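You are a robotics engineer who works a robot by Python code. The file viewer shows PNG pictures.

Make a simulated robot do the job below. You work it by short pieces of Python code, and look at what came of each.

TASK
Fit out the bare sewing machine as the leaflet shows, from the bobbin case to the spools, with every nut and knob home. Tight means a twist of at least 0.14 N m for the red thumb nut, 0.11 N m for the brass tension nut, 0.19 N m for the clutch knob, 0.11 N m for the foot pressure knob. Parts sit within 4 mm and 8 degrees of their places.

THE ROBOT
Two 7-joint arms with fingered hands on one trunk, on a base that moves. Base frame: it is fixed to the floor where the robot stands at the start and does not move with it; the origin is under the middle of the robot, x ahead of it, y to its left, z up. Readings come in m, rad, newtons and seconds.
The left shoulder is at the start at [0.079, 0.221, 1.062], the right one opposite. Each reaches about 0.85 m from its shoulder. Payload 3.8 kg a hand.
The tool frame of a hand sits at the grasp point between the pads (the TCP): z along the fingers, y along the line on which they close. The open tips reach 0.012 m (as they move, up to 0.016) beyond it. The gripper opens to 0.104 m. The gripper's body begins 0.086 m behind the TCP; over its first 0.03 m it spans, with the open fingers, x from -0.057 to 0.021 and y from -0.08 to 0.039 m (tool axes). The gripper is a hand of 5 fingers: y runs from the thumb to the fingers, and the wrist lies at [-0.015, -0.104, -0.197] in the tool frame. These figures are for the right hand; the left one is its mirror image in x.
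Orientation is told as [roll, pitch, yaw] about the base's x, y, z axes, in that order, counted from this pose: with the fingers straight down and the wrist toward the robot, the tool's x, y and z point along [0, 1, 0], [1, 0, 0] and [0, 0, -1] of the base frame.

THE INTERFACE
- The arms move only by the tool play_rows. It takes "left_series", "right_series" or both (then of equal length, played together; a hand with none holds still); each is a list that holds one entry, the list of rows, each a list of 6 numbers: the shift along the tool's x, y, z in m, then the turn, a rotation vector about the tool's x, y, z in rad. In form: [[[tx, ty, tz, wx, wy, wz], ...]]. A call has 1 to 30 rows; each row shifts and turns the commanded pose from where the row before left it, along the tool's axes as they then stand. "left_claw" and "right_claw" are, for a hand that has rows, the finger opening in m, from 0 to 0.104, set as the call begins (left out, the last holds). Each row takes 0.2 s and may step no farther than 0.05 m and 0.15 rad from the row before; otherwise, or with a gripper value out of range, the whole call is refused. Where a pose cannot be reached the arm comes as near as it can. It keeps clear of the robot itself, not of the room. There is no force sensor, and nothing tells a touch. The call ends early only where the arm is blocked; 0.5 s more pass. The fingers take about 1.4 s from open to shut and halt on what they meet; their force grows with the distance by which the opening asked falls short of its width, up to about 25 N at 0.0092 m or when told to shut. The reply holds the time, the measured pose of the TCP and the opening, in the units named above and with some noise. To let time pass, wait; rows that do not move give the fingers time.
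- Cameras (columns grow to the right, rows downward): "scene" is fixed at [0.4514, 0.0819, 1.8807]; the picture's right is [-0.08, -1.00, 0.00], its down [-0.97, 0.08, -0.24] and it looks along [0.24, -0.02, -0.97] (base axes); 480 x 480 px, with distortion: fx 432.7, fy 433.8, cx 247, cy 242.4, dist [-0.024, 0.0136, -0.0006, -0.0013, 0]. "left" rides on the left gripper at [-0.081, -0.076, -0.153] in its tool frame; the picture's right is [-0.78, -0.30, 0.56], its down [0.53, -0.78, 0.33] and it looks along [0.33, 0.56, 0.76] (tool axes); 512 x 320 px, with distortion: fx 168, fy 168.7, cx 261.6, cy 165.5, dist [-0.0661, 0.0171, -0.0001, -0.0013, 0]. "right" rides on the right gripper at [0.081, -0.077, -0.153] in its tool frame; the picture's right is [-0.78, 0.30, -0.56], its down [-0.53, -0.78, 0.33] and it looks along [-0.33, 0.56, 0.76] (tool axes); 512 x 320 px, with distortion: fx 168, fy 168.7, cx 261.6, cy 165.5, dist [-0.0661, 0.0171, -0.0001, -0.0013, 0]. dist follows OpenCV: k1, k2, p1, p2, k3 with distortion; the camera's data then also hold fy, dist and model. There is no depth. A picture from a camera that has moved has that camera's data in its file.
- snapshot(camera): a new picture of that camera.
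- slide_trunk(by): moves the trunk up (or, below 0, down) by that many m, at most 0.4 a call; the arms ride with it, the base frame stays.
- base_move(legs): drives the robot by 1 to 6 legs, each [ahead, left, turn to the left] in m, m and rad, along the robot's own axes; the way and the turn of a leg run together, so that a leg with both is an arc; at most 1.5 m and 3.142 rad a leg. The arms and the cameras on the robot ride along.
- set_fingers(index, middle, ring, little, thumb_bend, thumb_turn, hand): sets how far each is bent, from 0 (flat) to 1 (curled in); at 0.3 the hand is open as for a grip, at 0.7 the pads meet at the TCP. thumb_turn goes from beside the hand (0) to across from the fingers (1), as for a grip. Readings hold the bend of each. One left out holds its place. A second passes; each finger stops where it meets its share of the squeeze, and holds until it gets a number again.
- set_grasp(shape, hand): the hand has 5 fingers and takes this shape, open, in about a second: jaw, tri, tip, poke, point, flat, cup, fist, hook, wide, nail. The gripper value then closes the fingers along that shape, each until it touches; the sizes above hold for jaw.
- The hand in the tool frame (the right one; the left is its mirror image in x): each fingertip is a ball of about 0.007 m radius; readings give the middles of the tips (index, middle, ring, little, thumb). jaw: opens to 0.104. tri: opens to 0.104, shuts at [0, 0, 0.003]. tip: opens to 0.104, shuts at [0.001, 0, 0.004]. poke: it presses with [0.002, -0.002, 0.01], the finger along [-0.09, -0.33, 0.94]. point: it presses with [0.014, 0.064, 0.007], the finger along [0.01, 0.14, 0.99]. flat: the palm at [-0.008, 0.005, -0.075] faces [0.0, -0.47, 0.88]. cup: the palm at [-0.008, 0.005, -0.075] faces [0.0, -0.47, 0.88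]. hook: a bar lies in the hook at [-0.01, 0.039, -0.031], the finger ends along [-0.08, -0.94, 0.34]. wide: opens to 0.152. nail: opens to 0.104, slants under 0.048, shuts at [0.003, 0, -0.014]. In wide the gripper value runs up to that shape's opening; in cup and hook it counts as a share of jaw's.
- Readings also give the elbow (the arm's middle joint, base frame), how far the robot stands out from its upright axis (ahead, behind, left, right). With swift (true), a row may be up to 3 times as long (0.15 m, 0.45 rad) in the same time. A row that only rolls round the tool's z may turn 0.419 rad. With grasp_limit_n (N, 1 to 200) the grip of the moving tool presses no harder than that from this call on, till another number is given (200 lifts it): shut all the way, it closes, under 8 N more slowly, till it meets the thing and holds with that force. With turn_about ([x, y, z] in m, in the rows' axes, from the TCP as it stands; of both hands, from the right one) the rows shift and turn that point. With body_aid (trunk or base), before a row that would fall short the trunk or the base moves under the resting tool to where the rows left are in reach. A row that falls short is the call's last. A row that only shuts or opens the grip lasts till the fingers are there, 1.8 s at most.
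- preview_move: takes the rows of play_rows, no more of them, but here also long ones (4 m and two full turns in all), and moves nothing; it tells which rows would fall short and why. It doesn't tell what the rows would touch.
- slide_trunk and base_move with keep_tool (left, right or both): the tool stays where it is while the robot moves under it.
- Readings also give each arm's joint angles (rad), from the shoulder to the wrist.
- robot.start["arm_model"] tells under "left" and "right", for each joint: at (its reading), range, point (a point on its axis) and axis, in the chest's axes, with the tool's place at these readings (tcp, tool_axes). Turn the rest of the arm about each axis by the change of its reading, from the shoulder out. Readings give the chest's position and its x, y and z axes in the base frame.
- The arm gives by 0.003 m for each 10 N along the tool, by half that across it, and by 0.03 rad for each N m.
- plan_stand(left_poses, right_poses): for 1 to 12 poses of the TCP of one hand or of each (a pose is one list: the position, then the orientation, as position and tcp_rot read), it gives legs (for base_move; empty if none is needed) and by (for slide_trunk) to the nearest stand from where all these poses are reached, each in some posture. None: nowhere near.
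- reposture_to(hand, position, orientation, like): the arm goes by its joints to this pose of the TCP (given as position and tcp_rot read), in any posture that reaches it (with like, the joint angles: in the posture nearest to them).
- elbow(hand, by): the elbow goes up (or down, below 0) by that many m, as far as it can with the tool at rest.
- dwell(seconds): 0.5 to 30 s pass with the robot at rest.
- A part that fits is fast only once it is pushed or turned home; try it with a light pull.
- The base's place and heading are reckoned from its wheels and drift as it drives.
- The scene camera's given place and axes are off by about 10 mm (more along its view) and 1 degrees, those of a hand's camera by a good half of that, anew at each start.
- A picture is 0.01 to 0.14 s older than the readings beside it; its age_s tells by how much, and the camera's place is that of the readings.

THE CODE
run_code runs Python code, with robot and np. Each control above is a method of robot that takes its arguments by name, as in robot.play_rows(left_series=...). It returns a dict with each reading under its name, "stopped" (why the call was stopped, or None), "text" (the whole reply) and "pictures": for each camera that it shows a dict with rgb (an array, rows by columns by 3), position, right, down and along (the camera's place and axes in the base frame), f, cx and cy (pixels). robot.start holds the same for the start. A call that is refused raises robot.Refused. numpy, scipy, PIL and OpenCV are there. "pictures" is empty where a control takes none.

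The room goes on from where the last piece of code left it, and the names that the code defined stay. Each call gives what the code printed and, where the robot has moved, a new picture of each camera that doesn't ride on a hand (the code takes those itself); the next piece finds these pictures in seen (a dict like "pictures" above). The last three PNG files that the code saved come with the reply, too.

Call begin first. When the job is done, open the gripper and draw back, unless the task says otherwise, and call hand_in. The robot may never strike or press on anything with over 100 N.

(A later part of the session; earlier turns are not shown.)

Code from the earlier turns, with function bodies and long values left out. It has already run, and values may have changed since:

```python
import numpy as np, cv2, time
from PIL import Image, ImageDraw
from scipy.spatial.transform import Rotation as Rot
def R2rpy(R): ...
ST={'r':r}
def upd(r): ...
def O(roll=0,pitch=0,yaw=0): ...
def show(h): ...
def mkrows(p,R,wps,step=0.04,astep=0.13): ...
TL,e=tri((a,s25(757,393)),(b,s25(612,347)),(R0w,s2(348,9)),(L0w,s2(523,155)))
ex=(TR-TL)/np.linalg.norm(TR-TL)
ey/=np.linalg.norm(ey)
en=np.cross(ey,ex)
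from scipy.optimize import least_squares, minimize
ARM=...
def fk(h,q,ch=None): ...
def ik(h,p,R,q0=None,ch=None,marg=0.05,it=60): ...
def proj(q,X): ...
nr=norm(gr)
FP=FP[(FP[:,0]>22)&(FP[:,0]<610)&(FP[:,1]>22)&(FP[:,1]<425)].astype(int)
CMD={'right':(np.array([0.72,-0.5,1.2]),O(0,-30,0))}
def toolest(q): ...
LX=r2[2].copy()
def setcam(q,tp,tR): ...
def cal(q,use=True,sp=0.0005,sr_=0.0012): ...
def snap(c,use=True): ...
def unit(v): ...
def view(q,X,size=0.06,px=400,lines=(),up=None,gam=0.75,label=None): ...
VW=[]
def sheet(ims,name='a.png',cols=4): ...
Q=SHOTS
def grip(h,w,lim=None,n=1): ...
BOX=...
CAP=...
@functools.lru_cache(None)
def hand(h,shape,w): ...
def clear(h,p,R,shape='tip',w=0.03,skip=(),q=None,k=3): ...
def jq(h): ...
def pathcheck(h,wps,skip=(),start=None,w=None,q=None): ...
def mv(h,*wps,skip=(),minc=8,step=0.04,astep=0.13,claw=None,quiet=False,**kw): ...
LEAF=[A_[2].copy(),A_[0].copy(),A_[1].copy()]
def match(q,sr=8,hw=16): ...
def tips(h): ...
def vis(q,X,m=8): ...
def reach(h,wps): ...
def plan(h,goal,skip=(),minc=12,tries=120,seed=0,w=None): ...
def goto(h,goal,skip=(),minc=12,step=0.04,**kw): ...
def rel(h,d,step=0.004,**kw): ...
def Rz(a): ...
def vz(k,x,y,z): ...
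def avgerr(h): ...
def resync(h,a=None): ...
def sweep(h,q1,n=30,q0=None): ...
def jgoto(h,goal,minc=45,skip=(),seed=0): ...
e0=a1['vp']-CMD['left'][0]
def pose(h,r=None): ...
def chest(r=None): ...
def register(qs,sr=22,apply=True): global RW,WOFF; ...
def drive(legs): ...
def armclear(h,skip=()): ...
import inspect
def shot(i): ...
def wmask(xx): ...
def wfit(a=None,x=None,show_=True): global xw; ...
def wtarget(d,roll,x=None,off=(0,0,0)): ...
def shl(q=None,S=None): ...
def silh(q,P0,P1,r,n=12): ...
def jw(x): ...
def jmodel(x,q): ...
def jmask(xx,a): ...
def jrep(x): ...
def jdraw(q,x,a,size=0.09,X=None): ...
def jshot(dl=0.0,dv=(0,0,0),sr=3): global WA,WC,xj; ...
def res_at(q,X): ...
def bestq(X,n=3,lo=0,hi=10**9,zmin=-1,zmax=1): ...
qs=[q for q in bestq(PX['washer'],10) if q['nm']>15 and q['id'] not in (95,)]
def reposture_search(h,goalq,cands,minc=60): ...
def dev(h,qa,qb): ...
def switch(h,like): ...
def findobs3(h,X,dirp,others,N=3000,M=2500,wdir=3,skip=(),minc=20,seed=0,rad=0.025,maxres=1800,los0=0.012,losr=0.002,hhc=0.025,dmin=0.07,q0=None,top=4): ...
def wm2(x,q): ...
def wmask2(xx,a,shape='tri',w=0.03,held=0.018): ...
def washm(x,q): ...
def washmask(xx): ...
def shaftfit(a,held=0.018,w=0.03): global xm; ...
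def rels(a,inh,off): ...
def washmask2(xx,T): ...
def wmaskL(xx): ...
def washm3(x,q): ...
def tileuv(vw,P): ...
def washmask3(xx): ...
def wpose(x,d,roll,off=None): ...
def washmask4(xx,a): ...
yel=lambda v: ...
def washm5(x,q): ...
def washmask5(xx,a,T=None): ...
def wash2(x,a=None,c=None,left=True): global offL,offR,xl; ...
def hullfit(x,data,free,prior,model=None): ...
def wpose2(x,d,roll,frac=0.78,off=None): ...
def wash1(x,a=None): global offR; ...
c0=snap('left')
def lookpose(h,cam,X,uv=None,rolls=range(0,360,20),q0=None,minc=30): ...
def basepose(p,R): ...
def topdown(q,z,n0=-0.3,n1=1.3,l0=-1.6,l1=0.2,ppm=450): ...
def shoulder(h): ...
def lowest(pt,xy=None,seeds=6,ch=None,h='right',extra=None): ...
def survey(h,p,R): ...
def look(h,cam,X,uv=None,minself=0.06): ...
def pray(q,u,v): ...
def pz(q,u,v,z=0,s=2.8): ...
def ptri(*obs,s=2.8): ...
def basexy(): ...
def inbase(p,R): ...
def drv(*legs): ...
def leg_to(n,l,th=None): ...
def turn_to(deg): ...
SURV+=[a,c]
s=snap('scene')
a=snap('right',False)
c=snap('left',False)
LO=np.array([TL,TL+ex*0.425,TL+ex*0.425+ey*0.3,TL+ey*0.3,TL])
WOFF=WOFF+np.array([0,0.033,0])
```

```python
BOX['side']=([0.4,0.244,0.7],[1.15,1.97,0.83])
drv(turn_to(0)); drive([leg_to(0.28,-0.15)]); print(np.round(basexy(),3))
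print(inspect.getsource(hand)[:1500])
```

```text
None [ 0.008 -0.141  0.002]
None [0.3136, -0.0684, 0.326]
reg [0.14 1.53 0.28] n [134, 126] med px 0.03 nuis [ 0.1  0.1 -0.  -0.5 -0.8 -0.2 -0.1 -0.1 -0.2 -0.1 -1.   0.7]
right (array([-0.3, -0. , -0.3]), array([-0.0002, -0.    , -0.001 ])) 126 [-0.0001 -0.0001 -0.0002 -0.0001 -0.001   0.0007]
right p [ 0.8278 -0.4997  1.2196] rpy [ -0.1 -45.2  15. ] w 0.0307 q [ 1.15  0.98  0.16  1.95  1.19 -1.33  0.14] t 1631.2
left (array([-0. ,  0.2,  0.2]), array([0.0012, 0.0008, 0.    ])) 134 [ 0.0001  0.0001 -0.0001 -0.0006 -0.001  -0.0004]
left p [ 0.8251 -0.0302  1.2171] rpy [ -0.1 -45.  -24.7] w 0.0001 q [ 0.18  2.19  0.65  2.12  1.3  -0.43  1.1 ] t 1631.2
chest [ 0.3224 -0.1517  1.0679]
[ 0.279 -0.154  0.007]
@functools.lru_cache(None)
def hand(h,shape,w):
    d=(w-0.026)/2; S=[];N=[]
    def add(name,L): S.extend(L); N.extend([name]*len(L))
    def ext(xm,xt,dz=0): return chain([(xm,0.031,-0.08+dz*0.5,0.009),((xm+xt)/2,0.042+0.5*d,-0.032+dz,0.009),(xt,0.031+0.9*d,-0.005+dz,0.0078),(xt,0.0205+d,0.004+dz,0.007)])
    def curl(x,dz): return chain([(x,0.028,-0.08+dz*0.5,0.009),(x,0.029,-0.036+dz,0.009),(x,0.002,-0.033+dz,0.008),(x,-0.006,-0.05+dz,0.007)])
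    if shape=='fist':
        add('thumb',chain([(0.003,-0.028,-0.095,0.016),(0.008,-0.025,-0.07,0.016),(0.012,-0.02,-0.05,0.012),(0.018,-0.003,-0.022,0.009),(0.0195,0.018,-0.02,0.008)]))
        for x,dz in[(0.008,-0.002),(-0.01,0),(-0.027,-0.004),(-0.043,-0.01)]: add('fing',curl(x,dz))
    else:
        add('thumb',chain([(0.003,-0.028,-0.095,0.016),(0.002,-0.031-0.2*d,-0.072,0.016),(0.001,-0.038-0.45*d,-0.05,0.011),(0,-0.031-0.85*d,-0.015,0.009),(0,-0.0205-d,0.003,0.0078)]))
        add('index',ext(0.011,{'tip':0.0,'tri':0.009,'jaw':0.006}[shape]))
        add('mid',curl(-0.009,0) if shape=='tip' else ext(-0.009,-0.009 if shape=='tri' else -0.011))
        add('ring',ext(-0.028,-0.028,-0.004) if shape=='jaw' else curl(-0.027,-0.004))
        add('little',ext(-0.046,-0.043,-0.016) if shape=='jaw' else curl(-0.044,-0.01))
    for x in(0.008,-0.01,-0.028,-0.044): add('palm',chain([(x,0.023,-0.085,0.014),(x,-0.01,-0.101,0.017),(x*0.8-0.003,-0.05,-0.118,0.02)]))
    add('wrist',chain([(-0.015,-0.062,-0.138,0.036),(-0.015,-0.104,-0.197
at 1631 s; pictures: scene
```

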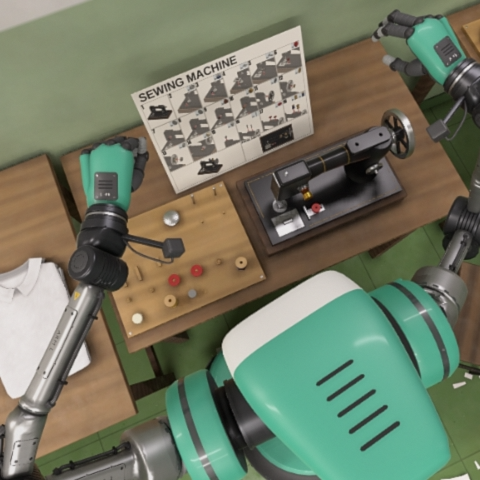

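```python
r=upd(robot.set_grasp(shape='tip',hand='left')); grip('left',0.004,5,n=3); print((tips('left')[[0,1,4]]*1e3).round(1).tolist())
Rt=O(0,-60,0); Xt=TL+ex*0.05+ey*0.06; zt=Rt[:,2]
goto('left',(Xt-zt*0.05,Rt),minc=20); resync('left'); mv('left',(Xt-zt*0.016,Rt),skip=('leaf',),step=0.01); CMD['left']=pose('left')
c0=snap('right',False); m0=match(c0,sr=8); ims=[]
for k in range(8):
    p,R=pose('left'); T=p+R@tips('left')[0]; gap=(T-TL)@en-0.007; e=avgerr('left')
    c=snap('right',False); m=match(c,sr=8); ks=[i for i in m if i in m0]; dv=np.array([np.array(m[i])-np.array(m0[i]) for i in ks])
    print('gap mm %.1f'%(gap*1e3),'give',(R.T@e).round(1),(tips('left')[[0,4]]*1e3).round(1).tolist(),'leaflet px',np.median(dv,0).round(2),len(ks))
    if (R.T@e)[2]<-1.5 or np.abs(np.median(dv,0)).max()>0.8 or k==7: break
    rel('left',zt*0.0011,step=0.002)
sheet([view(q,Xt+ex*0.1,0.4,600) for q in (c0,c)],'a.png',2)
rel('left',-zt*0.04,step=0.01)
```

```text
[[-0.4, 9.2, 4.8], [9.4, -3.9, -46.8], [-0.9, -10.3, 3.3]]
Traceback (most recent call last):
  File "code332", line 3, in <module>
    goto('left',(Xt-zt*0.05,Rt),minc=20); resync('left'); mv('left',(Xt-zt*0.016,Rt),skip=('leaf',),step=0.01); CMD['left']=pose('left')
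    ~~~~^^^^^^^^^^^^^^^^^^^^^^^^^^^^^^^^
  File "code55", line 24, in goto
    wps,lim=plan(h,goal,skip,minc); return mv(h,*wps,skip=skip,minc=lim-0.1,step=step,**kw)
            ~~~~^^^^^^^^^^^^^^^^^^
  File "code55", line 22, in plan
    raise RuntimeError('no path')
RuntimeError: no path
at 1636 s; pictures: scene
```

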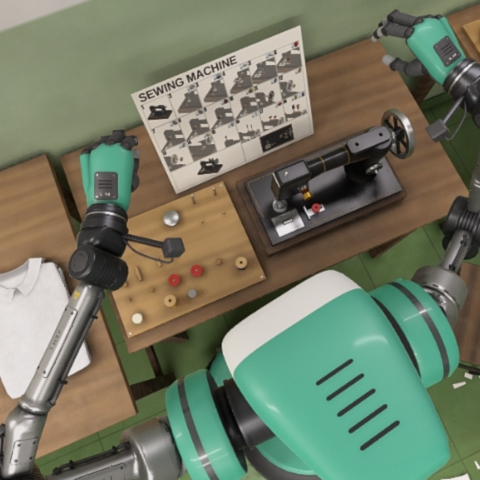

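```python
for Rt in (O(0,-60,0),O(0,-50,-15),O(0,-45,-15),O(-30,-50,0)):
    zt=Rt[:,2]; wps=[(Xt-zt*0.05,Rt),(Xt-zt*0.01,Rt)]
    rows=mkrows(*CMD['left'],wps,0.05,0.15); print(pathcheck('left',wps,skip=('leaf',)),clear('left',*wps[1],'tip',0.004,k=3),robot.preview_move(left_series=[rows])['text'][:230].replace('\n',' '))
```

```text
((-4.0, 'leaf', 'index'), (333.0, 'cam', 'cam'), 0.0253) [(-4.1, 'leaf', 'index'), (77.0, 'head', 'cam'), (104.3, 'hstud', 'cam')] left hand would fall short: row 6, 7 (row 6: joint 1, 2 at its end (1 is at the shoulder); short by 0.009 m and 0.017 rad; another posture of the arm reaches the last pose; with body_aid the robot looks for a place from which the 
((-5.6, 'leaf', 'index'), (354.6, 'cam', 'cam'), 0.0) [(-5.7, 'leaf', 'index'), (124.3, 'head', 'cam'), (147.0, 'hstud', 'cam')] every row is in reach left fingertips at the last pose, as now bent (base frame): [[1.012, 0.217, 0.979], [0.963, 0.224, 1.002], [0.954, 0.24, 1.005], [0.947, 0.25, 1.009], [0.998, 0.216, 0.966]]
((-6.4, 'leaf', 'index'), (351.9, 'cam', 'cam'), 0.0) [(-6.6, 'leaf', 'index'), (128.8, 'head', 'cam'), (150.6, 'hstud', 'cam')] every row is in reach left fingertips at the last pose, as now bent (base frame): [[1.013, 0.217, 0.979], [0.966, 0.225, 1.006], [0.958, 0.24, 1.01], [0.951, 0.251, 1.014], [0.998, 0.216, 0.967]]
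((-6.5, 'leaf', 'index'), (373.2, 'cam', 'cam'), 0.0001) [(-6.7, 'leaf', 'index'), (155.9, 'pin1', 'wrist'), (162.5, 'clutch', 'wrist')] every row is in reach left fingertips at the last pose, as now bent (base frame): [[1.011, 0.22, 0.979], [0.963, 0.241, 0.994], [0.956, 0.258, 0.992], [0.951, 0.27, 0.991], [0.998, 0.217, 0.965]]
at 1636 s; pictures: scene
```

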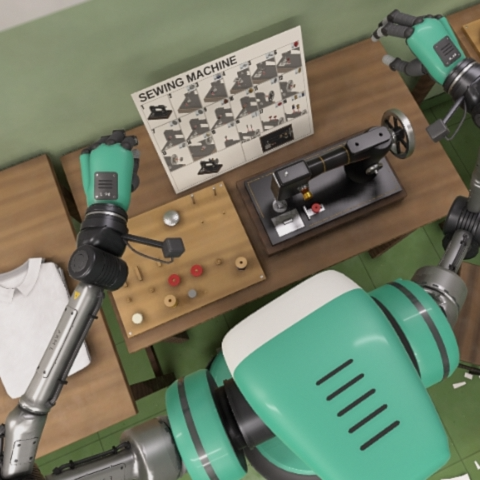

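```python
Rt=O(0,-55,-12); zt=Rt[:,2]
wps=[(Xt-zt*0.05,Rt)]; mv('left',*wps,minc=20); resync('left'); mv('left',(Xt-zt*0.019,Rt),skip=('leaf',),step=0.01); CMD['left']=pose('left')
c0=snap('right',False); m0=match(c0,sr=8); e0=avgerr('left')
for k in range(10):
    p,R=pose('left'); T=p+R@tips('left')[0]; gap=(T-TL)@en-0.007; e=avgerr('left')-e0
    c=snap('right',False); m=match(c,sr=8); ks=[i for i in m if i in m0]; dv=np.array([np.array(m[i])-np.array(m0[i]) for i in ks])
    print('gap mm %.1f'%(gap*1e3),'give',(R.T@e).round(1),(tips('left')[[0,4]]*1e3).round(1).tolist(),'leaflet px',np.median(dv,0).round(2),len(ks))
    if (R.T@e)[2]<-1.2 or np.abs(np.median(dv,0)).max()>0.8 or k==9 or gap<-0.003: break
    rel('left',zt*np.clip(gap,0.001,0.003),step=0.003)
sheet([view(q,Xt+ex*0.1,0.4,600) for q in (c0,c)],'a.png',2)
rel('left',-zt*0.04,step=0.01)
```

```text
mv left (34.1, 'leaf', 'index') (352.1, 'cam', 'cam')
Traceback (most recent call last):
  File "code334", line 2, in <module>
    wps=[(Xt-zt*0.05,Rt)]; mv('left',*wps,minc=20); resync('left'); mv('left',(Xt-zt*0.019,Rt),skip=('leaf',),step=0.01); CMD['left']=pose('left')
                                                                    ~~^^^^^^^^^^^^^^^^^^^^^^^^^^^^^^^^^^^^^^^^^^^^^^^^^^
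  File "code37", line 23, in mv
    if c[0]<minc or ch[0]<10: raise RuntimeError('clearance %s %s'%(c,ch))
                              ^^^^^^^^^^^^^^^^^^^^^^^^^^^^^^^^^^^^^^^^^^^^
RuntimeError: clearance (4.0, 'leaf', 'index') (372.8, 'cam', 'thumb')
at 1638 s; pictures: scene
```

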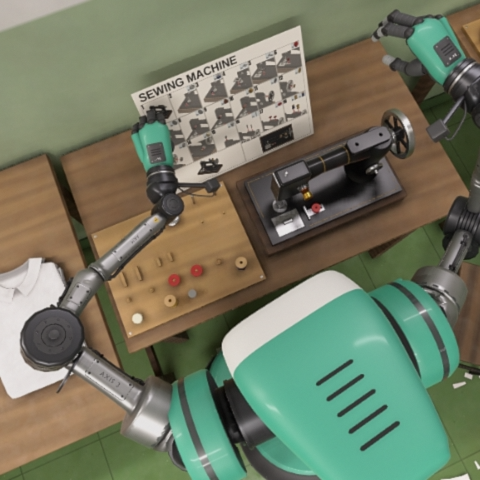

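```python
rel('left',zt*0.028,step=0.01); CMD['left']=pose('left')
c0=snap('right',False); m0=match(c0,sr=8); e0=avgerr('left')
for k in range(12):
    p,R=pose('left'); T=p+R@tips('left')[0]; gap=(T-TL)@en-0.007; e=avgerr('left')-e0
    c=snap('right',False); m=match(c,sr=8); ks=[i for i in m if i in m0]; dv=np.array([np.array(m[i])-np.array(m0[i]) for i in ks])
    print('gap mm %.1f'%(gap*1e3),'give',(R.T@e).round(1),(tips('left')[[0,4]]*1e3).round(1).tolist(),'leaflet px',np.median(dv,0).round(2),len(ks))
    if (R.T@e)[2]<-1.5 or np.abs(np.median(dv,0)).max()>0.8 or k==11 or gap<-0.003: break
    rel('left',zt*np.clip(gap,0.001,0.003),step=0.003)
sheet([view(q,Xt+ex*0.1,0.4,600) for q in (c0,c)],'a.png',2)
rel('left',-zt*0.04,step=0.01)
```

```text
gap mm 9.3 give [0. 0. 0.] [[-0.4, 9.2, 4.8], [-0.9, -10.3, 3.3]] leaflet px [-0. -0.] 122
gap mm 7.0 give [ 0.5  0.2 -0.8] [[-0.4, 9.2, 4.8], [-0.9, -10.3, 3.3]] leaflet px [-0.   -0.09] 121
gap mm 3.5 give [-0.3 -0.7  0.7] [[-0.7, 8.1, 4.4], [-0.9, -10.3, 3.3]] leaflet px [ 0.19 -0.16] 121
gap mm 1.2 give [ 1.1 -0.8  0. ] [[-1.0, 8.8, 4.1], [-0.1, -10.3, 3.5]] leaflet px [ 0.43 -0.5 ] 121
gap mm -0.3 give [ 0.5 -0.3  0.5] [[-1.0, 8.8, 4.1], [-0.1, -10.3, 3.5]] leaflet px [ 0.67 -0.62] 121
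gap mm -0.3 give [ 0.3 -0.8 -0.4] [[-1.0, 8.8, 4.1], [-0.1, -10.3, 3.5]] leaflet px [ 0.76 -0.64] 121
gap mm -0.4 give [ 0.4 -0.4 -1.4] [[-1.0, 8.8, 4.1], [-0.1, -10.3, 3.5]] leaflet px [ 1.04 -0.83] 117
at 1644 s; pictures: scene, a.png
```

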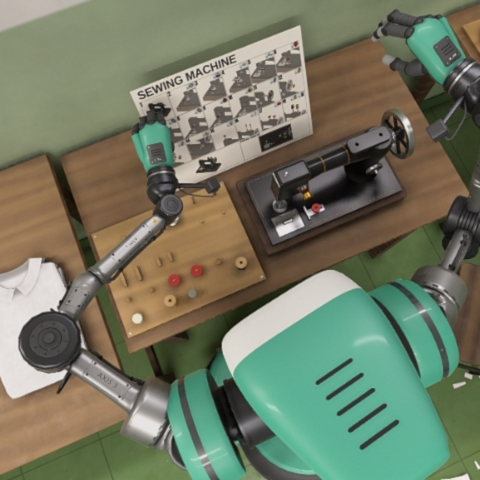

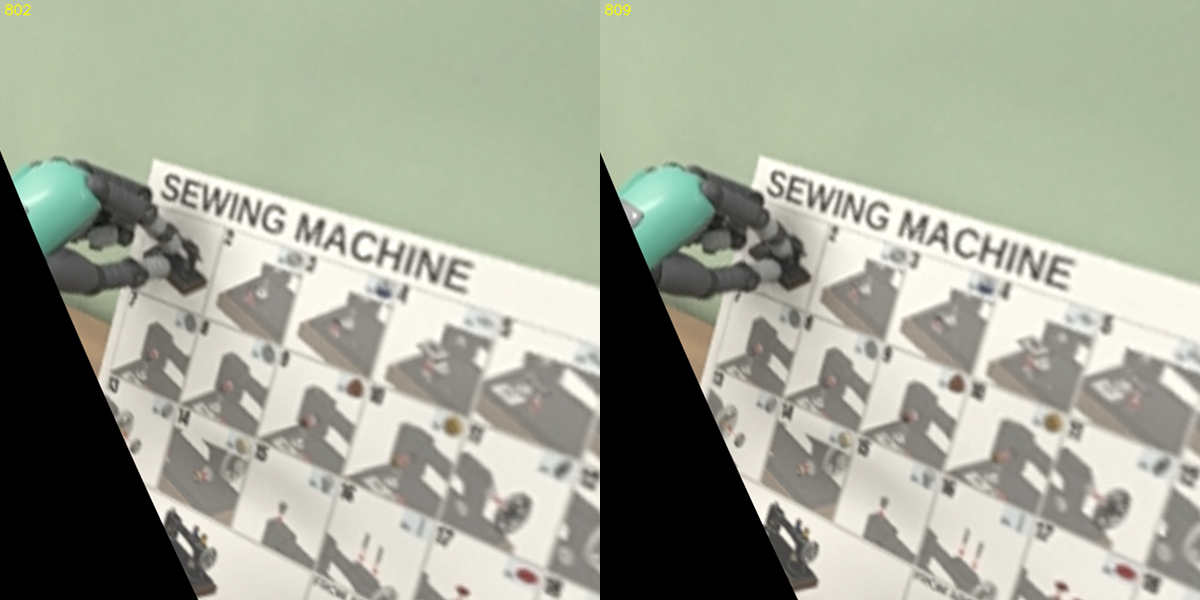

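```python
c2=snap('right',False); s2=snap('scene')
def flow(q0,q1,pts,win=15):
    g0=cv2.cvtColor(q0['rgb'],cv2.COLOR_RGB2GRAY); g1=cv2.cvtColor(q1['rgb'],cv2.COLOR_RGB2GRAY); p=np.array(pts,np.float32).reshape(-1,1,2)
    p1,st,er=cv2.calcOpticalFlowPyrLK(g0,g1,p,None,winSize=(win,win),maxLevel=2); return (p1-p).reshape(-1,2).round(2).tolist()
P3=[TL+ex*0.1+ey*0.025,TL+ex*0.38+ey*0.07,TL+ex*0.33+ey*0.25,TL+ex*0.1+ey*0.26,np.array([0.7615,-0.298,0.99]),np.array([0.86,-0.156,0.8]),np.array([0.8413,-0.0241,0.785]),np.array([0.86,-0.232,0.81])]
uv=[proj(c0,P) for P in P3]; print(np.round(uv).tolist()); print('pushed',flow(c0,c,uv)); print('after ',flow(c0,c2,uv))
s1=[q for q in Q if q['cam']=='scene'][-2]; print(s1['id'],flow(s1,s2,[(240,60),(295,45),(278,138),(210,165),(170,218),(378,166),(317,209)],13))
print((c['position']-c0['position'])*1e3,(c2['position']-c0['position'])*1e3)
```

```text
[[100.0, 150.0], [181.0, 228.0], [110.0, 287.0], [-3.0, 238.0], [-148.0, 311.0], [-121.0, 278.0], [-557.0, 283.0], [-40.0, 291.0]]
pushed [[2.0799999237060547, -0.25], [0.1599999964237213, -0.46000000834465027], [0.09000000357627869, -1.2699999809265137], [3.990000009536743, -2.2699999809265137], [0.0, 0.0], [0.0, 0.0], [0.0, 0.0], [0.0, 0.0]]
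after  [[1.9900000095367432, -0.1899999976158142], [0.019999999552965164, -0.5899999737739563], [0.1599999964237213, -1.3600000143051147], [3.990000009536743, -2.309999942779541], [0.0, 0.0], [0.0, 0.0], [0.0, 0.0], [0.0, 0.0]]
786 [[-0.44999998807907104, -1.0499999523162842], [-0.25, -0.18000000715255737], [-0.8700000047683716, -0.28999999165534973], [-1.4199999570846558, -1.4299999475479126], [-5.610000133514404, 54.099998474121094], [-0.05999999865889549, 0.029999999329447746], [-0.009999999776482582, 0.23000000417232513]]
[-0.3398  0.8964 -0.5432] [-0.0863  0.7954 -0.6313]
at 1644 s; pictures: none, as the robot has not moved
```

```python
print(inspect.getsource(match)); print(LX.shape,FP if np.size(FP)<10 else np.shape(FP),nr)
LEAF0=dict(TL=TL.copy(),ex=ex.copy(),ey=ey.copy(),en=en.copy(),LX=LX.copy())
goto('left',((0.80,0.10,1.15),O(0,-45,-25)),minc=25)
ims=[]
for P,R in (((1.0,-0.66,1.10),O(0,-35,60)),((0.98,-0.70,0.95),O(0,-50,65))):
    try: goto('right',(np.array(P),R),minc=30); q=snap('right',False); SURV.append(q); ims.append(q); print(q['id'],q['position'],armclear('right'))
    except Exception as e: print(e)
sheet([view(q,[1.0,-0.44,0.86],0.42,750) for q in ims],'a.png',2)
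```

```text
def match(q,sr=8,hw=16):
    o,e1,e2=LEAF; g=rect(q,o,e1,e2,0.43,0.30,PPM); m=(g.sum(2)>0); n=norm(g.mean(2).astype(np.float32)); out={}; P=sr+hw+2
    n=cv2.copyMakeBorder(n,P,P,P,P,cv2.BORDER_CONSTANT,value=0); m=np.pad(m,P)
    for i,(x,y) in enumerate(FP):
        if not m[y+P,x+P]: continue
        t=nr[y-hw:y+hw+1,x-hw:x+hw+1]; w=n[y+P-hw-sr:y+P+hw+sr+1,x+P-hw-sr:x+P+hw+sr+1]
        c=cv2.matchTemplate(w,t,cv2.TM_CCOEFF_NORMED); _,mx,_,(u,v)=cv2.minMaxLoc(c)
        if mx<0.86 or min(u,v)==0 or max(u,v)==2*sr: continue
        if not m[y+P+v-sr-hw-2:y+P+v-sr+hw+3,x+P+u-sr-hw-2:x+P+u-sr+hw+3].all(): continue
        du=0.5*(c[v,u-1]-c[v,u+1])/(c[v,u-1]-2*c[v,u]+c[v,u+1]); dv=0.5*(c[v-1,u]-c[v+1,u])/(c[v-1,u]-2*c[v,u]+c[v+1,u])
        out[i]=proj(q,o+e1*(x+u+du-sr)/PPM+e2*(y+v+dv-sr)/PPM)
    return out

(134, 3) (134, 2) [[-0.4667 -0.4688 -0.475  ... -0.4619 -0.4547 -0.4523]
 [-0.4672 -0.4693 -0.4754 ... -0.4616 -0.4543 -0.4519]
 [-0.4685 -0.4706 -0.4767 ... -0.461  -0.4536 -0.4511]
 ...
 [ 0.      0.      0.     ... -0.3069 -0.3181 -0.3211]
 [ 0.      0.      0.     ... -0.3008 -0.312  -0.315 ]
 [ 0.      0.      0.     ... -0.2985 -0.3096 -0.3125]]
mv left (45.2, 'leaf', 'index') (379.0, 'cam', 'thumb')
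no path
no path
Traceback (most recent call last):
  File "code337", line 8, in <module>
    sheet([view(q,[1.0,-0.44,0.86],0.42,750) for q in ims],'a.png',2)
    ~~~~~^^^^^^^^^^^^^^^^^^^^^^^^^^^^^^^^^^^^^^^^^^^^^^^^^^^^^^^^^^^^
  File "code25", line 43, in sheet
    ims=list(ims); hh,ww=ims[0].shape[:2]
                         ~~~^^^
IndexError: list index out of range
at 1647 s; pictures: scene
```

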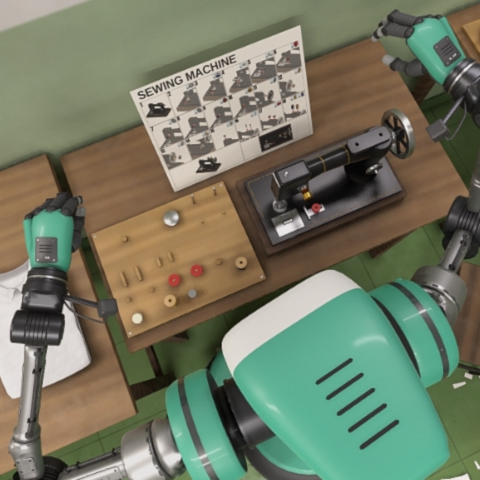

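```python
LEAF0['LEAF']=[np.array(t).copy() for t in LEAF]; LC=np.array([1.0,-0.27,0.76])
def set_leaflet(x):
    global TL,ex,ey,en,LX,LEAF,LPOSE
    Rd=Rz(x[2]); f=lambda P:LC+(P-LC)@Rd.T+np.r_[x[:2],0]; L=LEAF0; LPOSE=np.array(x)
    TL=f(L['TL']); ex=Rd@L['ex']; ey=Rd@L['ey']; en=Rd@L['en']; LX=f(L['LX']); LEAF=[f(L['LEAF'][0]),Rd@L['LEAF'][1],Rd@L['LEAF'][2]]
def fit_leaflet(qs,x0,nuis=None,sr=16):
    x=np.array(x0,float); T=[toolest(q) for q in qs]
    if nuis is not None: T=[(p+n[:3],Rot.from_rotvec(n[3:]).as_matrix()@R) for (p,R),n in zip(T,nuis)]
    y=np.r_[x,np.zeros(6*len(qs))]; cam=lambda i,y:setcam(qs[i],T[i][0]+y[3+6*i:6+6*i],Rot.from_rotvec(y[6+6*i:9+6*i]).as_matrix()@T[i][1])
    for it,s_ in enumerate((sr,8)):
        set_leaflet(y[:3]); M=[match(cam(i,y),sr=s_) for i in range(len(qs))]; M=[(np.array(list(m.keys()),int),np.array(list(m.values()))) for m in M]
        def F(y):
            P=LC+(LEAF0['LX']-LC)@Rz(y[2]).T+np.r_[y[:2],0]
            return np.r_[np.concatenate([((proj(cam(i,y),P[ii])-uv)/0.15).ravel() for i,(ii,uv) in enumerate(M) if len(ii)]),y[3:]/np.tile([.0005]*3+[.0012]*3,len(qs))]
        s=least_squares(F,y,loss='soft_l1',x_scale=0.001,max_nfev=30); y=s.x
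    set_leaflet(y[:3]); print('leaflet',(y[:3]*1e3).round(2),[len(m[0]) for m in M],'med px %.2f'%(0.15*np.median(np.abs(s.fun))),(y[3:]*1e3).round(1)); return y[:3]
c0.pop('m',None); cal(c0); print(c0['dx']*1e3,c0['nm'])
fit_leaflet([c2,snap('left',False),snap('right',False)],[0.003,0,-0.012],nuis=[c0['dx'],np.zeros(6),c0['dx']])
sheet([view(shot(i),[1.0,-0.44,0.84],0.36,750,(),gam=0.8) for i in (742,751)],'a.png',2); k1,k2=len(VW)-2,len(VW)-1
L=[q for q in Q if q['cam']=='left' and q['id']<600 and q['position'][1]>0.05 and q['position'][0]>0.7 and vis(q,[1.03,-0.06,0.78],5)]; L.sort(key=lambda q:unit(q['position']-np.array([1.03,-0.06,0.78]))[0],reverse=True); print([(q['id'],q['position'].round(2).tolist()) for q in L[:6]])
sheet([view(q,[1.0,-0.08,0.84],0.36,750,(),gam=0.8) for q in L[:2]],'b.png',2) if L else None
```

```text
[ 0.1532 -0.0718 -0.2802 -0.0702 -1.0568  0.6536] 122
leaflet [  3.59   1.52 -17.01] [129, 134, 129] med px 0.03 [ 0.  -0.2  0.1  0.3  0.9  0.4 -0.1  0.6 -0.8  1.2  0.4 -1.9  0.1 -0.2  0.1  0.1  0.9  0.4]
[(38, [0.74, 0.06, 1.06]), (152, [0.71, 0.12, 1.04])]
at 1647 s; pictures: a.png, b.png
```

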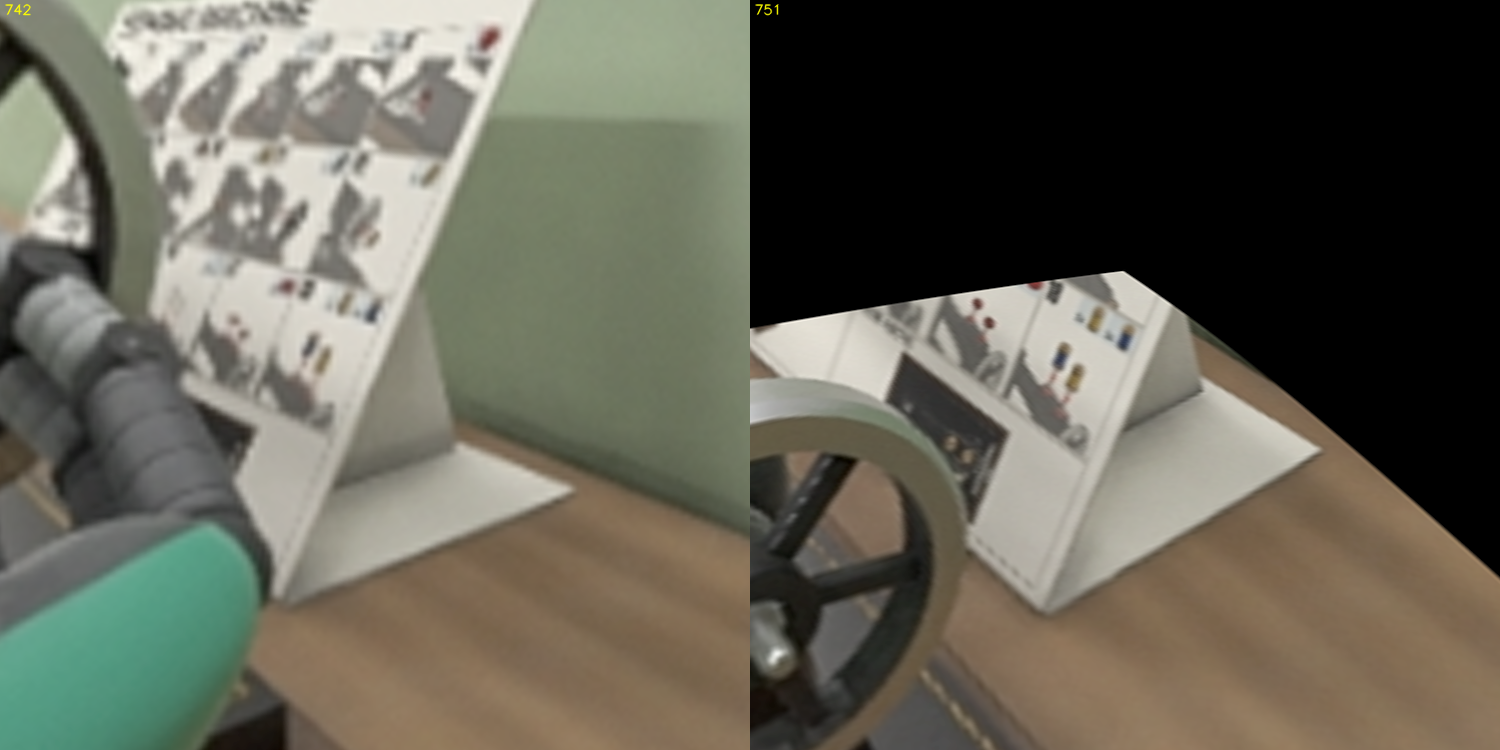

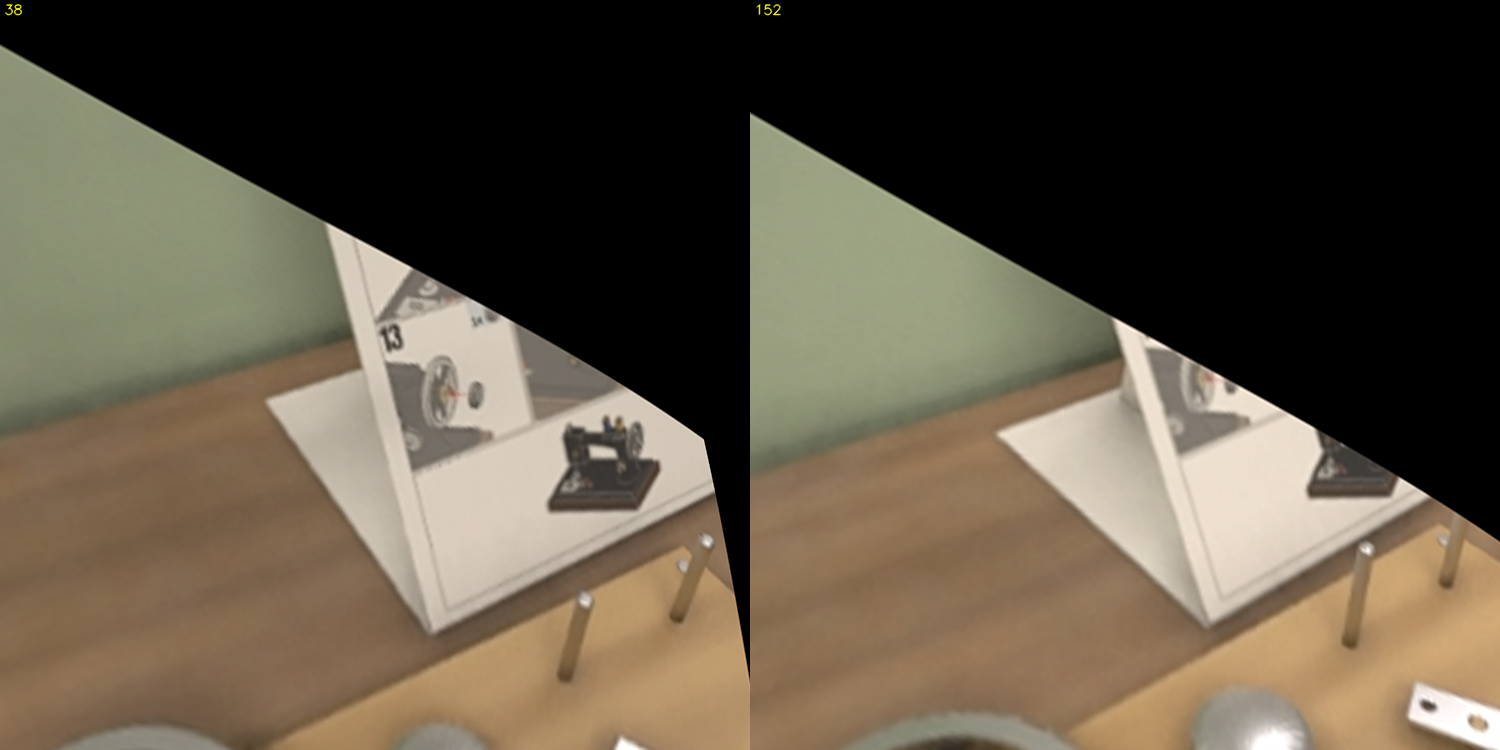

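```python
k3,k4=len(VW)-2,len(VW)-1
for nm_,k,uv in (('R back',k1,(575,490)),('R back',k2,(571,452)),('R front',k1,(283,603)),('R front',k2,(295,611)),('gusset back',k1,(456,445)),('gusset back',k2,(452,388)),('L back',k3,(266,403)),('L back',k4,(248,433)),('L front',k3,(432,631))): print(nm_,vz(k,*uv,0.761).round(4))
print(LEAF0['TL'],LEAF0['TL']+LEAF0['ey']*0.3,LEAF0['TL']+LEAF0['ex']*0.425+LEAF0['ey']*0.3)
q=shot(752); sheet([view(q,[0.83,-0.8,0.1],0.8,750,(),gam=0.6),view(shot(760),[0.83,-0.9,0.2],0.9,750,(),gam=0.6)],'a.png',2); print(q['position'])
```

```text
R back [ 1.1127 -0.4724  0.761 ]
R back [ 1.1098 -0.4752  0.761 ]
R front [ 0.922  -0.4763  0.761 ]
R front [ 0.9219 -0.477   0.761 ]
gusset back [ 1.1067 -0.3826  0.761 ]
gusset back [ 1.1012 -0.3882  0.761 ]
L back [ 1.0996 -0.0555  0.761 ]
L back [ 1.1014 -0.0579  0.761 ]
L front [ 0.9112 -0.0623  0.761 ]
[ 1.058  -0.0508  1.0211] [ 0.9094 -0.0556  0.7605] [ 0.925  -0.4803  0.7594]
[ 0.4476 -0.8459  1.2025]
at 1647 s; pictures: a.png
```

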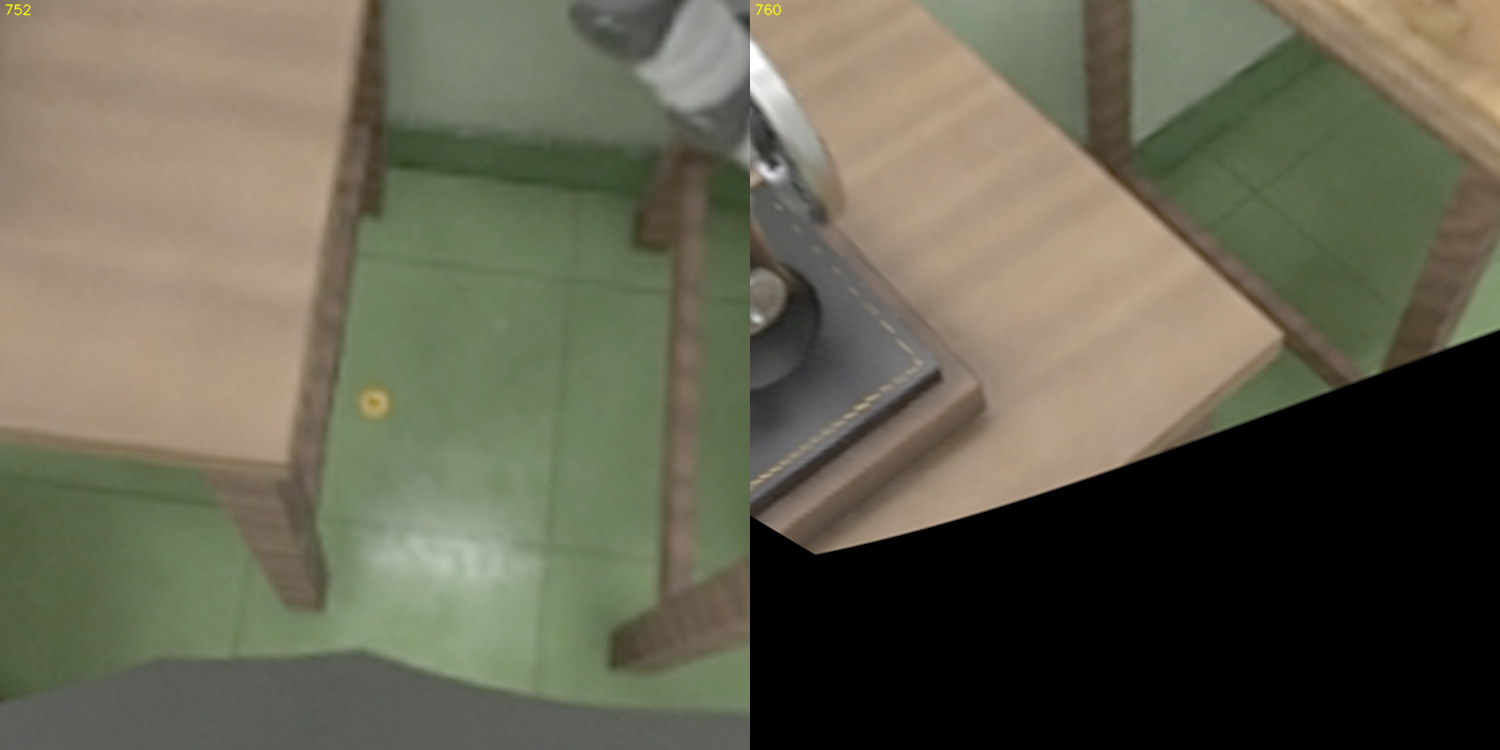

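```python
BOX['legFR']=([0.585,-0.78,0],[0.635,-0.73,0.73]); BOX['legBR']=([1.06,-0.78,0],[1.11,-0.73,0.73]); BOX['railR']=([0.6,-0.77,0.12],[1.1,-0.74,0.2])
BOX['legFL']=([0.585,0.12,0],[0.635,0.18,0.73]); BOX['sideleg']=([0.44,0.28,0],[0.52,0.40,0.73]); BOX['tableR']=([0.52,-2.2,0.70],[1.15,-1.06,0.95]); BOX['legR2']=([0.56,-1.14,0],[0.62,-1.08,0.73]); BOX['railR2']=([0.6,-1.13,0.12],[1.1,-1.09,0.2])
BOX['wall']=([1.145,-3,0],[1.3,3,2.5]); BOX['floor']=([-3,-3,-0.1],[3,3,0.0])
s=[q for q in Q if q['cam']=='scene'][-1]; q=shot(751)
STF=[np.array([0.403,-0.851]),np.array([0.163,-0.659])]
print('stool top corners',ptri((shot(751),702,772),(s,(460+0.5)*2.8,(262+0.5)*2.8)),ptri((shot(751),702,772),(s,(446+0.5)*2.8,(355+0.5)*2.8)),ptri((shot(761),390,798),(s,(460+0.5)*2.8,(262+0.5)*2.8)))
drive([leg_to(0.0,-0.20)])
r=upd(robot.slide_trunk(by=ST['r']['trunk travel left (down, up)'][0])); print(r.get('stopped'),r['trunk travel left (down, up)'])
for h in CMD: CMD[h]=pose(h); show(h)
```

```text
stool top corners [ 0.4082 -0.6995  0.7466] [ 0.1701 -0.6427  0.4575] [ 0.2586 -1.5743 -0.7489]
None [0.0638, -0.1943, 0.314]
reg [-0.81  1.81  1.52] n [109, 93] med px 0.05 nuis [ 0.1 -0.2 -0.2  0.3  0.4 -0.2 -0.1  0.2  0.   1.4 -0.2  0.5]
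right (array([-0.4,  0.3,  0.3]), array([-0.0021,  0.0004, -0.0003])) 93 [-0.0001  0.0002  0.0001  0.0015 -0.0002  0.0004]
right p [ 0.5459 -0.5438  1.2188] rpy [ -0.2 -45.3  15. ] w 0.0307 q [ 1.15  0.98  0.16  1.95  1.19 -1.33  0.14] t 1649.2
left (array([ 0.2, -0.7, -0.5]), array([-0.001 , -0.    ,  0.0006])) 109 [ 0.0001 -0.0002 -0.0002  0.0002  0.0004 -0.0002]
left p [0.5173 0.0582 1.1495] rpy [  0.3 -45.3 -25.2] w 0.0042 q [-0.03  1.46  0.88  2.25  1.47 -0.7   0.35] t 1649.2
chest [ 0.0423 -0.1955  1.0674]
None [0.0, 0.456]
right p [ 0.5462 -0.5424  1.0744] rpy [ -0.2 -45.1  14.9] w 0.0307 q [ 1.46  1.24  0.22  2.    1.43 -1.34  0.26] t 1651.5
left p [0.5177 0.0562 1.0044] rpy [  0.3 -45.2 -25.1] w 0.0042 q [ 0.63  1.32  0.83  2.34  1.56 -1.04  0.37] t 1651.5
at 1652 s; pictures: scene
```

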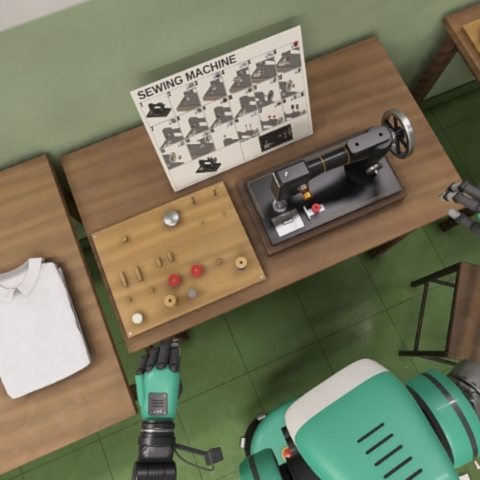

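```python
import inspect
CAP['stool']=([0.187,-0.875,0.0],[0.187,-0.875,0.47],0.23)
print(CAP['stool'],CAP['wheelM'])
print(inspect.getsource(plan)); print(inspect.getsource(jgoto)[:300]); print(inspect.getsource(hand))
show('left');show('right'); print(basexy(), shoulder('right'), chest()[0])
WF=np.array([0.828,-0.798,0.0])
for cam in [(0.42,-0.5,0.40),(0.42,-0.5,0.3),(0.45,-0.55,0.25)]:
    L=lookpose('right',cam,WF+[0,0,0.08],uv=(230,110))
    print(cam,len(L),[(p.round(3),np.degrees(R2rpy(R)).round(0),q.round(2)) for p,R,q in L[:3]])
```

```text
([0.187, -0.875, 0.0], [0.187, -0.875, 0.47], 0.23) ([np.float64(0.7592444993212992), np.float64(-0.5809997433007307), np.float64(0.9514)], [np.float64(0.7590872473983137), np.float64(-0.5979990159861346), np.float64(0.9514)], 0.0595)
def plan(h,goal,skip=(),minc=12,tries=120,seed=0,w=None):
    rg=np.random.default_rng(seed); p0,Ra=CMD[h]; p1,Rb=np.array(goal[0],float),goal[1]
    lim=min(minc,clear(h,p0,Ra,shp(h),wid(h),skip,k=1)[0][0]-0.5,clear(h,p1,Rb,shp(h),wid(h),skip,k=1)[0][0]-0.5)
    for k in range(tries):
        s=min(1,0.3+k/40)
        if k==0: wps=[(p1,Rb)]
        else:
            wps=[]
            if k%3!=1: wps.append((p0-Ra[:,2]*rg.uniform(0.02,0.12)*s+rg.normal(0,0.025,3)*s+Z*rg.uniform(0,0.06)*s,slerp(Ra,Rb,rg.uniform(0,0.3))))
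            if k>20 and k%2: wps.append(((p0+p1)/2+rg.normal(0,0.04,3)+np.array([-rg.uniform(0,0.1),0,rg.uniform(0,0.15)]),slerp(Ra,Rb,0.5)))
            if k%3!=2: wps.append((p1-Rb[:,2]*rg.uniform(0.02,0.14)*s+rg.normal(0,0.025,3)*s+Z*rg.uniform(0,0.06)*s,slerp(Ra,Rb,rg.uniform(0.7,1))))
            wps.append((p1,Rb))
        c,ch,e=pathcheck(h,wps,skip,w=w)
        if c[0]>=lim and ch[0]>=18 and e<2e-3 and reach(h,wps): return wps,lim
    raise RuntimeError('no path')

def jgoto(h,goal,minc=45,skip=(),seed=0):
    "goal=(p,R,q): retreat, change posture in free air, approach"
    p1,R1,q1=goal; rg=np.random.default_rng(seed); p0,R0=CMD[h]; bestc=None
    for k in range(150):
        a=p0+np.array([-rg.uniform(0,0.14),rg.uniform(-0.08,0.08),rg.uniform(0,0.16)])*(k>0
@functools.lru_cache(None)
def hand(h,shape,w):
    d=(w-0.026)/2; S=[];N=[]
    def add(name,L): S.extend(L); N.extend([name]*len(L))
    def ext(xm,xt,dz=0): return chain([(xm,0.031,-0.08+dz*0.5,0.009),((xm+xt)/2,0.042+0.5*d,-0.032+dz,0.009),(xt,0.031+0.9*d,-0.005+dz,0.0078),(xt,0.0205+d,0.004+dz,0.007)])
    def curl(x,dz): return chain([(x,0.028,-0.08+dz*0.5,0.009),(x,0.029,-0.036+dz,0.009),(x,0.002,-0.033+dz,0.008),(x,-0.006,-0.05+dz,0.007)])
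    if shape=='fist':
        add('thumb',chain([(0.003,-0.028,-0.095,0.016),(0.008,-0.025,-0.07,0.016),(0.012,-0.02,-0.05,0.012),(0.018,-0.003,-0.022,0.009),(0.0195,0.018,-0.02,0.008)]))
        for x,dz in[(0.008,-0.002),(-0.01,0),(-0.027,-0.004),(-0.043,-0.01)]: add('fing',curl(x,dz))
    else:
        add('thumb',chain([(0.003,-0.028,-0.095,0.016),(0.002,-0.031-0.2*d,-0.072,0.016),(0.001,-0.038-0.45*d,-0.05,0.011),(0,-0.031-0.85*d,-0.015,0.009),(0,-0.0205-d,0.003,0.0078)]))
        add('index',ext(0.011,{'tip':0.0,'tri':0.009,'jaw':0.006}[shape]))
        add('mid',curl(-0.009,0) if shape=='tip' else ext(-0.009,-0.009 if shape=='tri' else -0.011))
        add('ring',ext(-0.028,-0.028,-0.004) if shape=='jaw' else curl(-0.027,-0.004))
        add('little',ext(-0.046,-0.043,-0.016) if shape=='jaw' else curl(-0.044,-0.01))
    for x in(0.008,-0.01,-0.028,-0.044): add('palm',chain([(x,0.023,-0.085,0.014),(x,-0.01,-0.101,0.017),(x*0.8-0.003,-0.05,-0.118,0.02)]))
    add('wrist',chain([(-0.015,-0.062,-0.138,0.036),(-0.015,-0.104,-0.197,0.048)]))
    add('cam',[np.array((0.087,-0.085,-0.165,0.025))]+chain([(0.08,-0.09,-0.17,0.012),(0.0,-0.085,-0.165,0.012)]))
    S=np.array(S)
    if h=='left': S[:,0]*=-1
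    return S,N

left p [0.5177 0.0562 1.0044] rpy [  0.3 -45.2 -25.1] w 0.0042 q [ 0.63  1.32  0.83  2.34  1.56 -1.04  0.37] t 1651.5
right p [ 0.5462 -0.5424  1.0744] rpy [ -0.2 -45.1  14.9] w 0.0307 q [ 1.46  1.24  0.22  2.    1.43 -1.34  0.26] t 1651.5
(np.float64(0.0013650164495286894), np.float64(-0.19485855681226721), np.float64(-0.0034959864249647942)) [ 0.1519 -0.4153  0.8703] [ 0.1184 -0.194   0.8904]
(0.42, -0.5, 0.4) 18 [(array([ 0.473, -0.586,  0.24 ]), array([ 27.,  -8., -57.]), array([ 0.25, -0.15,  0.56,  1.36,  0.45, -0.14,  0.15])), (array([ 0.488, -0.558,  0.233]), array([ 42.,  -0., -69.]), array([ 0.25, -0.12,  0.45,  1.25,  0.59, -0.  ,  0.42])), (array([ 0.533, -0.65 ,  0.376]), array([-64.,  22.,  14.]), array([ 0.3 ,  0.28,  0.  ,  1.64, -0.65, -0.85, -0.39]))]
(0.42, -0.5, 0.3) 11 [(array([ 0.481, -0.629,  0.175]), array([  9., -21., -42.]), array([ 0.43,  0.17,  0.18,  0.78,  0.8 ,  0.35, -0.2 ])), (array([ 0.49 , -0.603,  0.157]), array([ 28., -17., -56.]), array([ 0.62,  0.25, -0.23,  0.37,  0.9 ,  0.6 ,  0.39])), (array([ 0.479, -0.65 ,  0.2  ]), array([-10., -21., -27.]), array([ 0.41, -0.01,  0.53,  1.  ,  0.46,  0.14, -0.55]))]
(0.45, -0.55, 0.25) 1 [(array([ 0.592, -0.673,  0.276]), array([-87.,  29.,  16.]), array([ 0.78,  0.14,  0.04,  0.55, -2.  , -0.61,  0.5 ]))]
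at 1652 s; pictures: none, as the robot has not moved
```

```python
L=lookpose('right',(0.40,-0.48,0.40),WF+[0,0,0.08],uv=(230,110)); g=L[0]; print(g)
wps=[((0.42,-0.52,0.98),O(0,-20,0)),((0.40,-0.52,0.65),O(0,-5,-20)),(g[0],g[1])]
print(pathcheck('right',wps), reach('right',wps))
mv('right',*wps,minc=25)
show('right'); a=snap('right',False); print(a['id'])
def big(q,name='a.png',s=2.8,gam=0.7):
    im=cv2.resize(q['rgb'],None,fx=s,fy=s,interpolation=cv2.INTER_CUBIC); im=(255*(im/255.)**gam).astype(np.uint8); Image.fromarray(im).save(name); return im
big(a);
```

```text
(array([ 0.4576, -0.5637,  0.2401]), array([[ 0.708 ,  0.4962,  0.5025],
       [ 0.4962, -0.8558,  0.146 ],
       [ 0.5025,  0.146 , -0.8522]]), array([ 0.182 , -0.1839,  0.5032,  1.3896,  0.4185, -0.0606,  0.259 ]))
((87.0, 'stool', 'palm'), (425.3, 'cam', 'cam'), 0.084) False
Traceback (most recent call last):
  File "code345", line 4, in <module>
    mv('right',*wps,minc=25)
    ~~^^^^^^^^^^^^^^^^^^^^^^
  File "code37", line 28, in mv
    if not t.startswith('every row'): raise RuntimeError(t[:600])
                                      ^^^^^^^^^^^^^^^^^^^^^^^^^^^
RuntimeError: right hand would fall short: row 6, 7, 8, 9, 10, 11, 12, 13, 14, 15, 16, 17, 18, 19, 20 (row 6: joint 4, 6 at its end (1 is at the shoulder); short by 0.025 m and 0.035 rad; another posture of the arm reaches the last pose; with body_aid the robot looks for a place from which the rows are in reach)
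right fingertips at the last pose, as now bent (base frame): [[0.636, -0.408, 0.243], [0.626, -0.421, 0.234], [0.571, -0.43, 0.272], [0.561, -0.44, 0.272], [0.597, -0.385, 0.233]]
at 1652 s; pictures: scene
```

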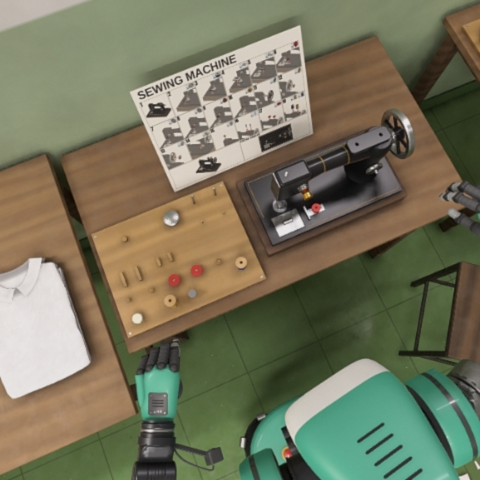

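```python
def jplan(h,q1,minc=30,tries=200,seed=0,q0=None):
    q0=jq(h) if q0 is None else q0; rg=np.random.default_rng(seed); rng=ARM[h]['rng']; best=None
    w,wh=sweep(h,q1,20,q0)
    if w[0]>=minc and wh>=minc: return [q1]
    for k in range(tries):
        qm=np.clip(q0+(q1-q0)*rg.uniform(0.2,0.8)+rg.normal(0,0.2+0.4*k/tries,7),rng[:,0]+0.15,rng[:,1]-0.15)
        L=np.linalg.norm(qm-q0)+np.linalg.norm(q1-qm)
        if best and L>best[0]: continue
        w,wh=sweep(h,qm,14,q0)
        if min(w[0],wh)<minc: continue
        w,wh=sweep(h,q1,14,qm)
        if min(w[0],wh)<minc: continue
        best=(L,qm)
    if best is None: raise RuntimeError('no jplan')
    return [best[1],q1]
def jwps(h,qs,dq=0.3,q0=None):
    q=jq(h) if q0 is None else q0; out=[]
    for q1 in qs:
        n=max(1,int(np.ceil(np.abs(q1-q).max()/dq)))
        out+=[fk(h,q+(q1-q)*i/n)[:2] for i in range(1,n+1)]; q=q1
    return out
qs=jplan('right',g[2],minc=28); print(np.round(qs,2))
wps=jwps('right',qs); print([w[0].round(2).tolist() for w in wps]); print(pathcheck('right',wps), reach('right',wps))
```

```text
Traceback (most recent call last):
  File "code346", line 22, in <module>
    qs=jplan('right',g[2],minc=28); print(np.round(qs,2))
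  File "code346", line 14, in jplan
    if best is None: raise RuntimeError('no jplan')
                     ^^^^^^^^^^^^^^^^^^^^^^^^^^^^^^
RuntimeError: no jplan
at 1652 s; pictures: none, as the robot has not moved
```

```python
print(sweep('right',g[2],20), sweep('right',jq('right'),2), sweep('right',g[2],2,g[2]))
for sk in range(5):
    qm=np.array([0.5,0.5,0.4,2.0,0.8,-0.5,0.2])+np.array([-0.15*sk,0,0,0,0,0,0]); print(fk('right',qm)[0].round(2),sweep('right',qm,14),sweep('right',g[2],14,qm))
print(ARM['right']['rng'].round(2).tolist())
```

```text
((-38.5, 'table', 'palm', 0.53), 510.3) ((174.6, 'wheelM', 'mid', 0.0), 510.3) ((87.0, 'stool', 'palm', 0.0), 591.0)
[ 0.68 -0.6   0.74] ((-29.7, 'table', 'thumb', 1.0), 510.3) ((-37.4, 'table', 'palm', 0.08), 582.3)
[ 0.66 -0.6   0.67] ((-35.4, 'table', 'palm', 0.92), 510.3) ((-33.1, 'table', 'palm', 0.0), 591.0)
[ 0.62 -0.6   0.59] ((-36.1, 'table', 'palm', 0.85), 510.3) ((23.0, 'legFR', 'little', 0.31), 591.0)
[ 0.58 -0.6   0.53] ((-35.1, 'bed', 'mid', 0.62), 510.3) ((32.1, 'stool', 'wrist', 0.54), 591.0)
[ 0.52 -0.59  0.47] ((-35.1, 'bed', 'mid', 0.54), 510.3) ((16.9, 'stool', 'wrist', 0.54), 591.0)
[[-1.15, 2.97], [-0.4, 2.57], [-2.57, 2.57], [0.03, 2.51], [-2.86, 2.86], [-2.01, 2.01], [-3.0, 3.0]]
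at 1652 s; pictures: none, as the robot has not moved
```

```python
drv([-0.2,0,0])
g2=(g[0]+[-0.2,0.05,0],g[1]); q2,e=ik('right',*g2,g[2]); print(q2,e)
qs=jplan('right',q2,minc=28); print(np.round(qs,2))
wps=jwps('right',qs); print([w[0].round(2).tolist() for w in wps]); print(pathcheck('right',wps), reach('right',wps))
```

```text
None [-0.195 -0.191 -0.002]
[ 0.167  -0.327   0.5055  1.4385  0.3526 -0.0242  0.2078] 8.057951825370392e-05
[[ 0.52 -0.02  0.48  1.93  0.74 -0.43  0.12]
 [ 0.17 -0.33  0.51  1.44  0.35 -0.02  0.21]]
[[0.42, -0.53, 1.03], [0.47, -0.53, 0.97], [0.5, -0.55, 0.88], [0.51, -0.57, 0.77], [0.48, -0.58, 0.65], [0.41, -0.58, 0.42], [0.26, -0.51, 0.24]]
((34.3, 'table', 'mid'), (512.6, 'cam', 'cam'), 0.0002) False
at 1654 s; pictures: scene
```

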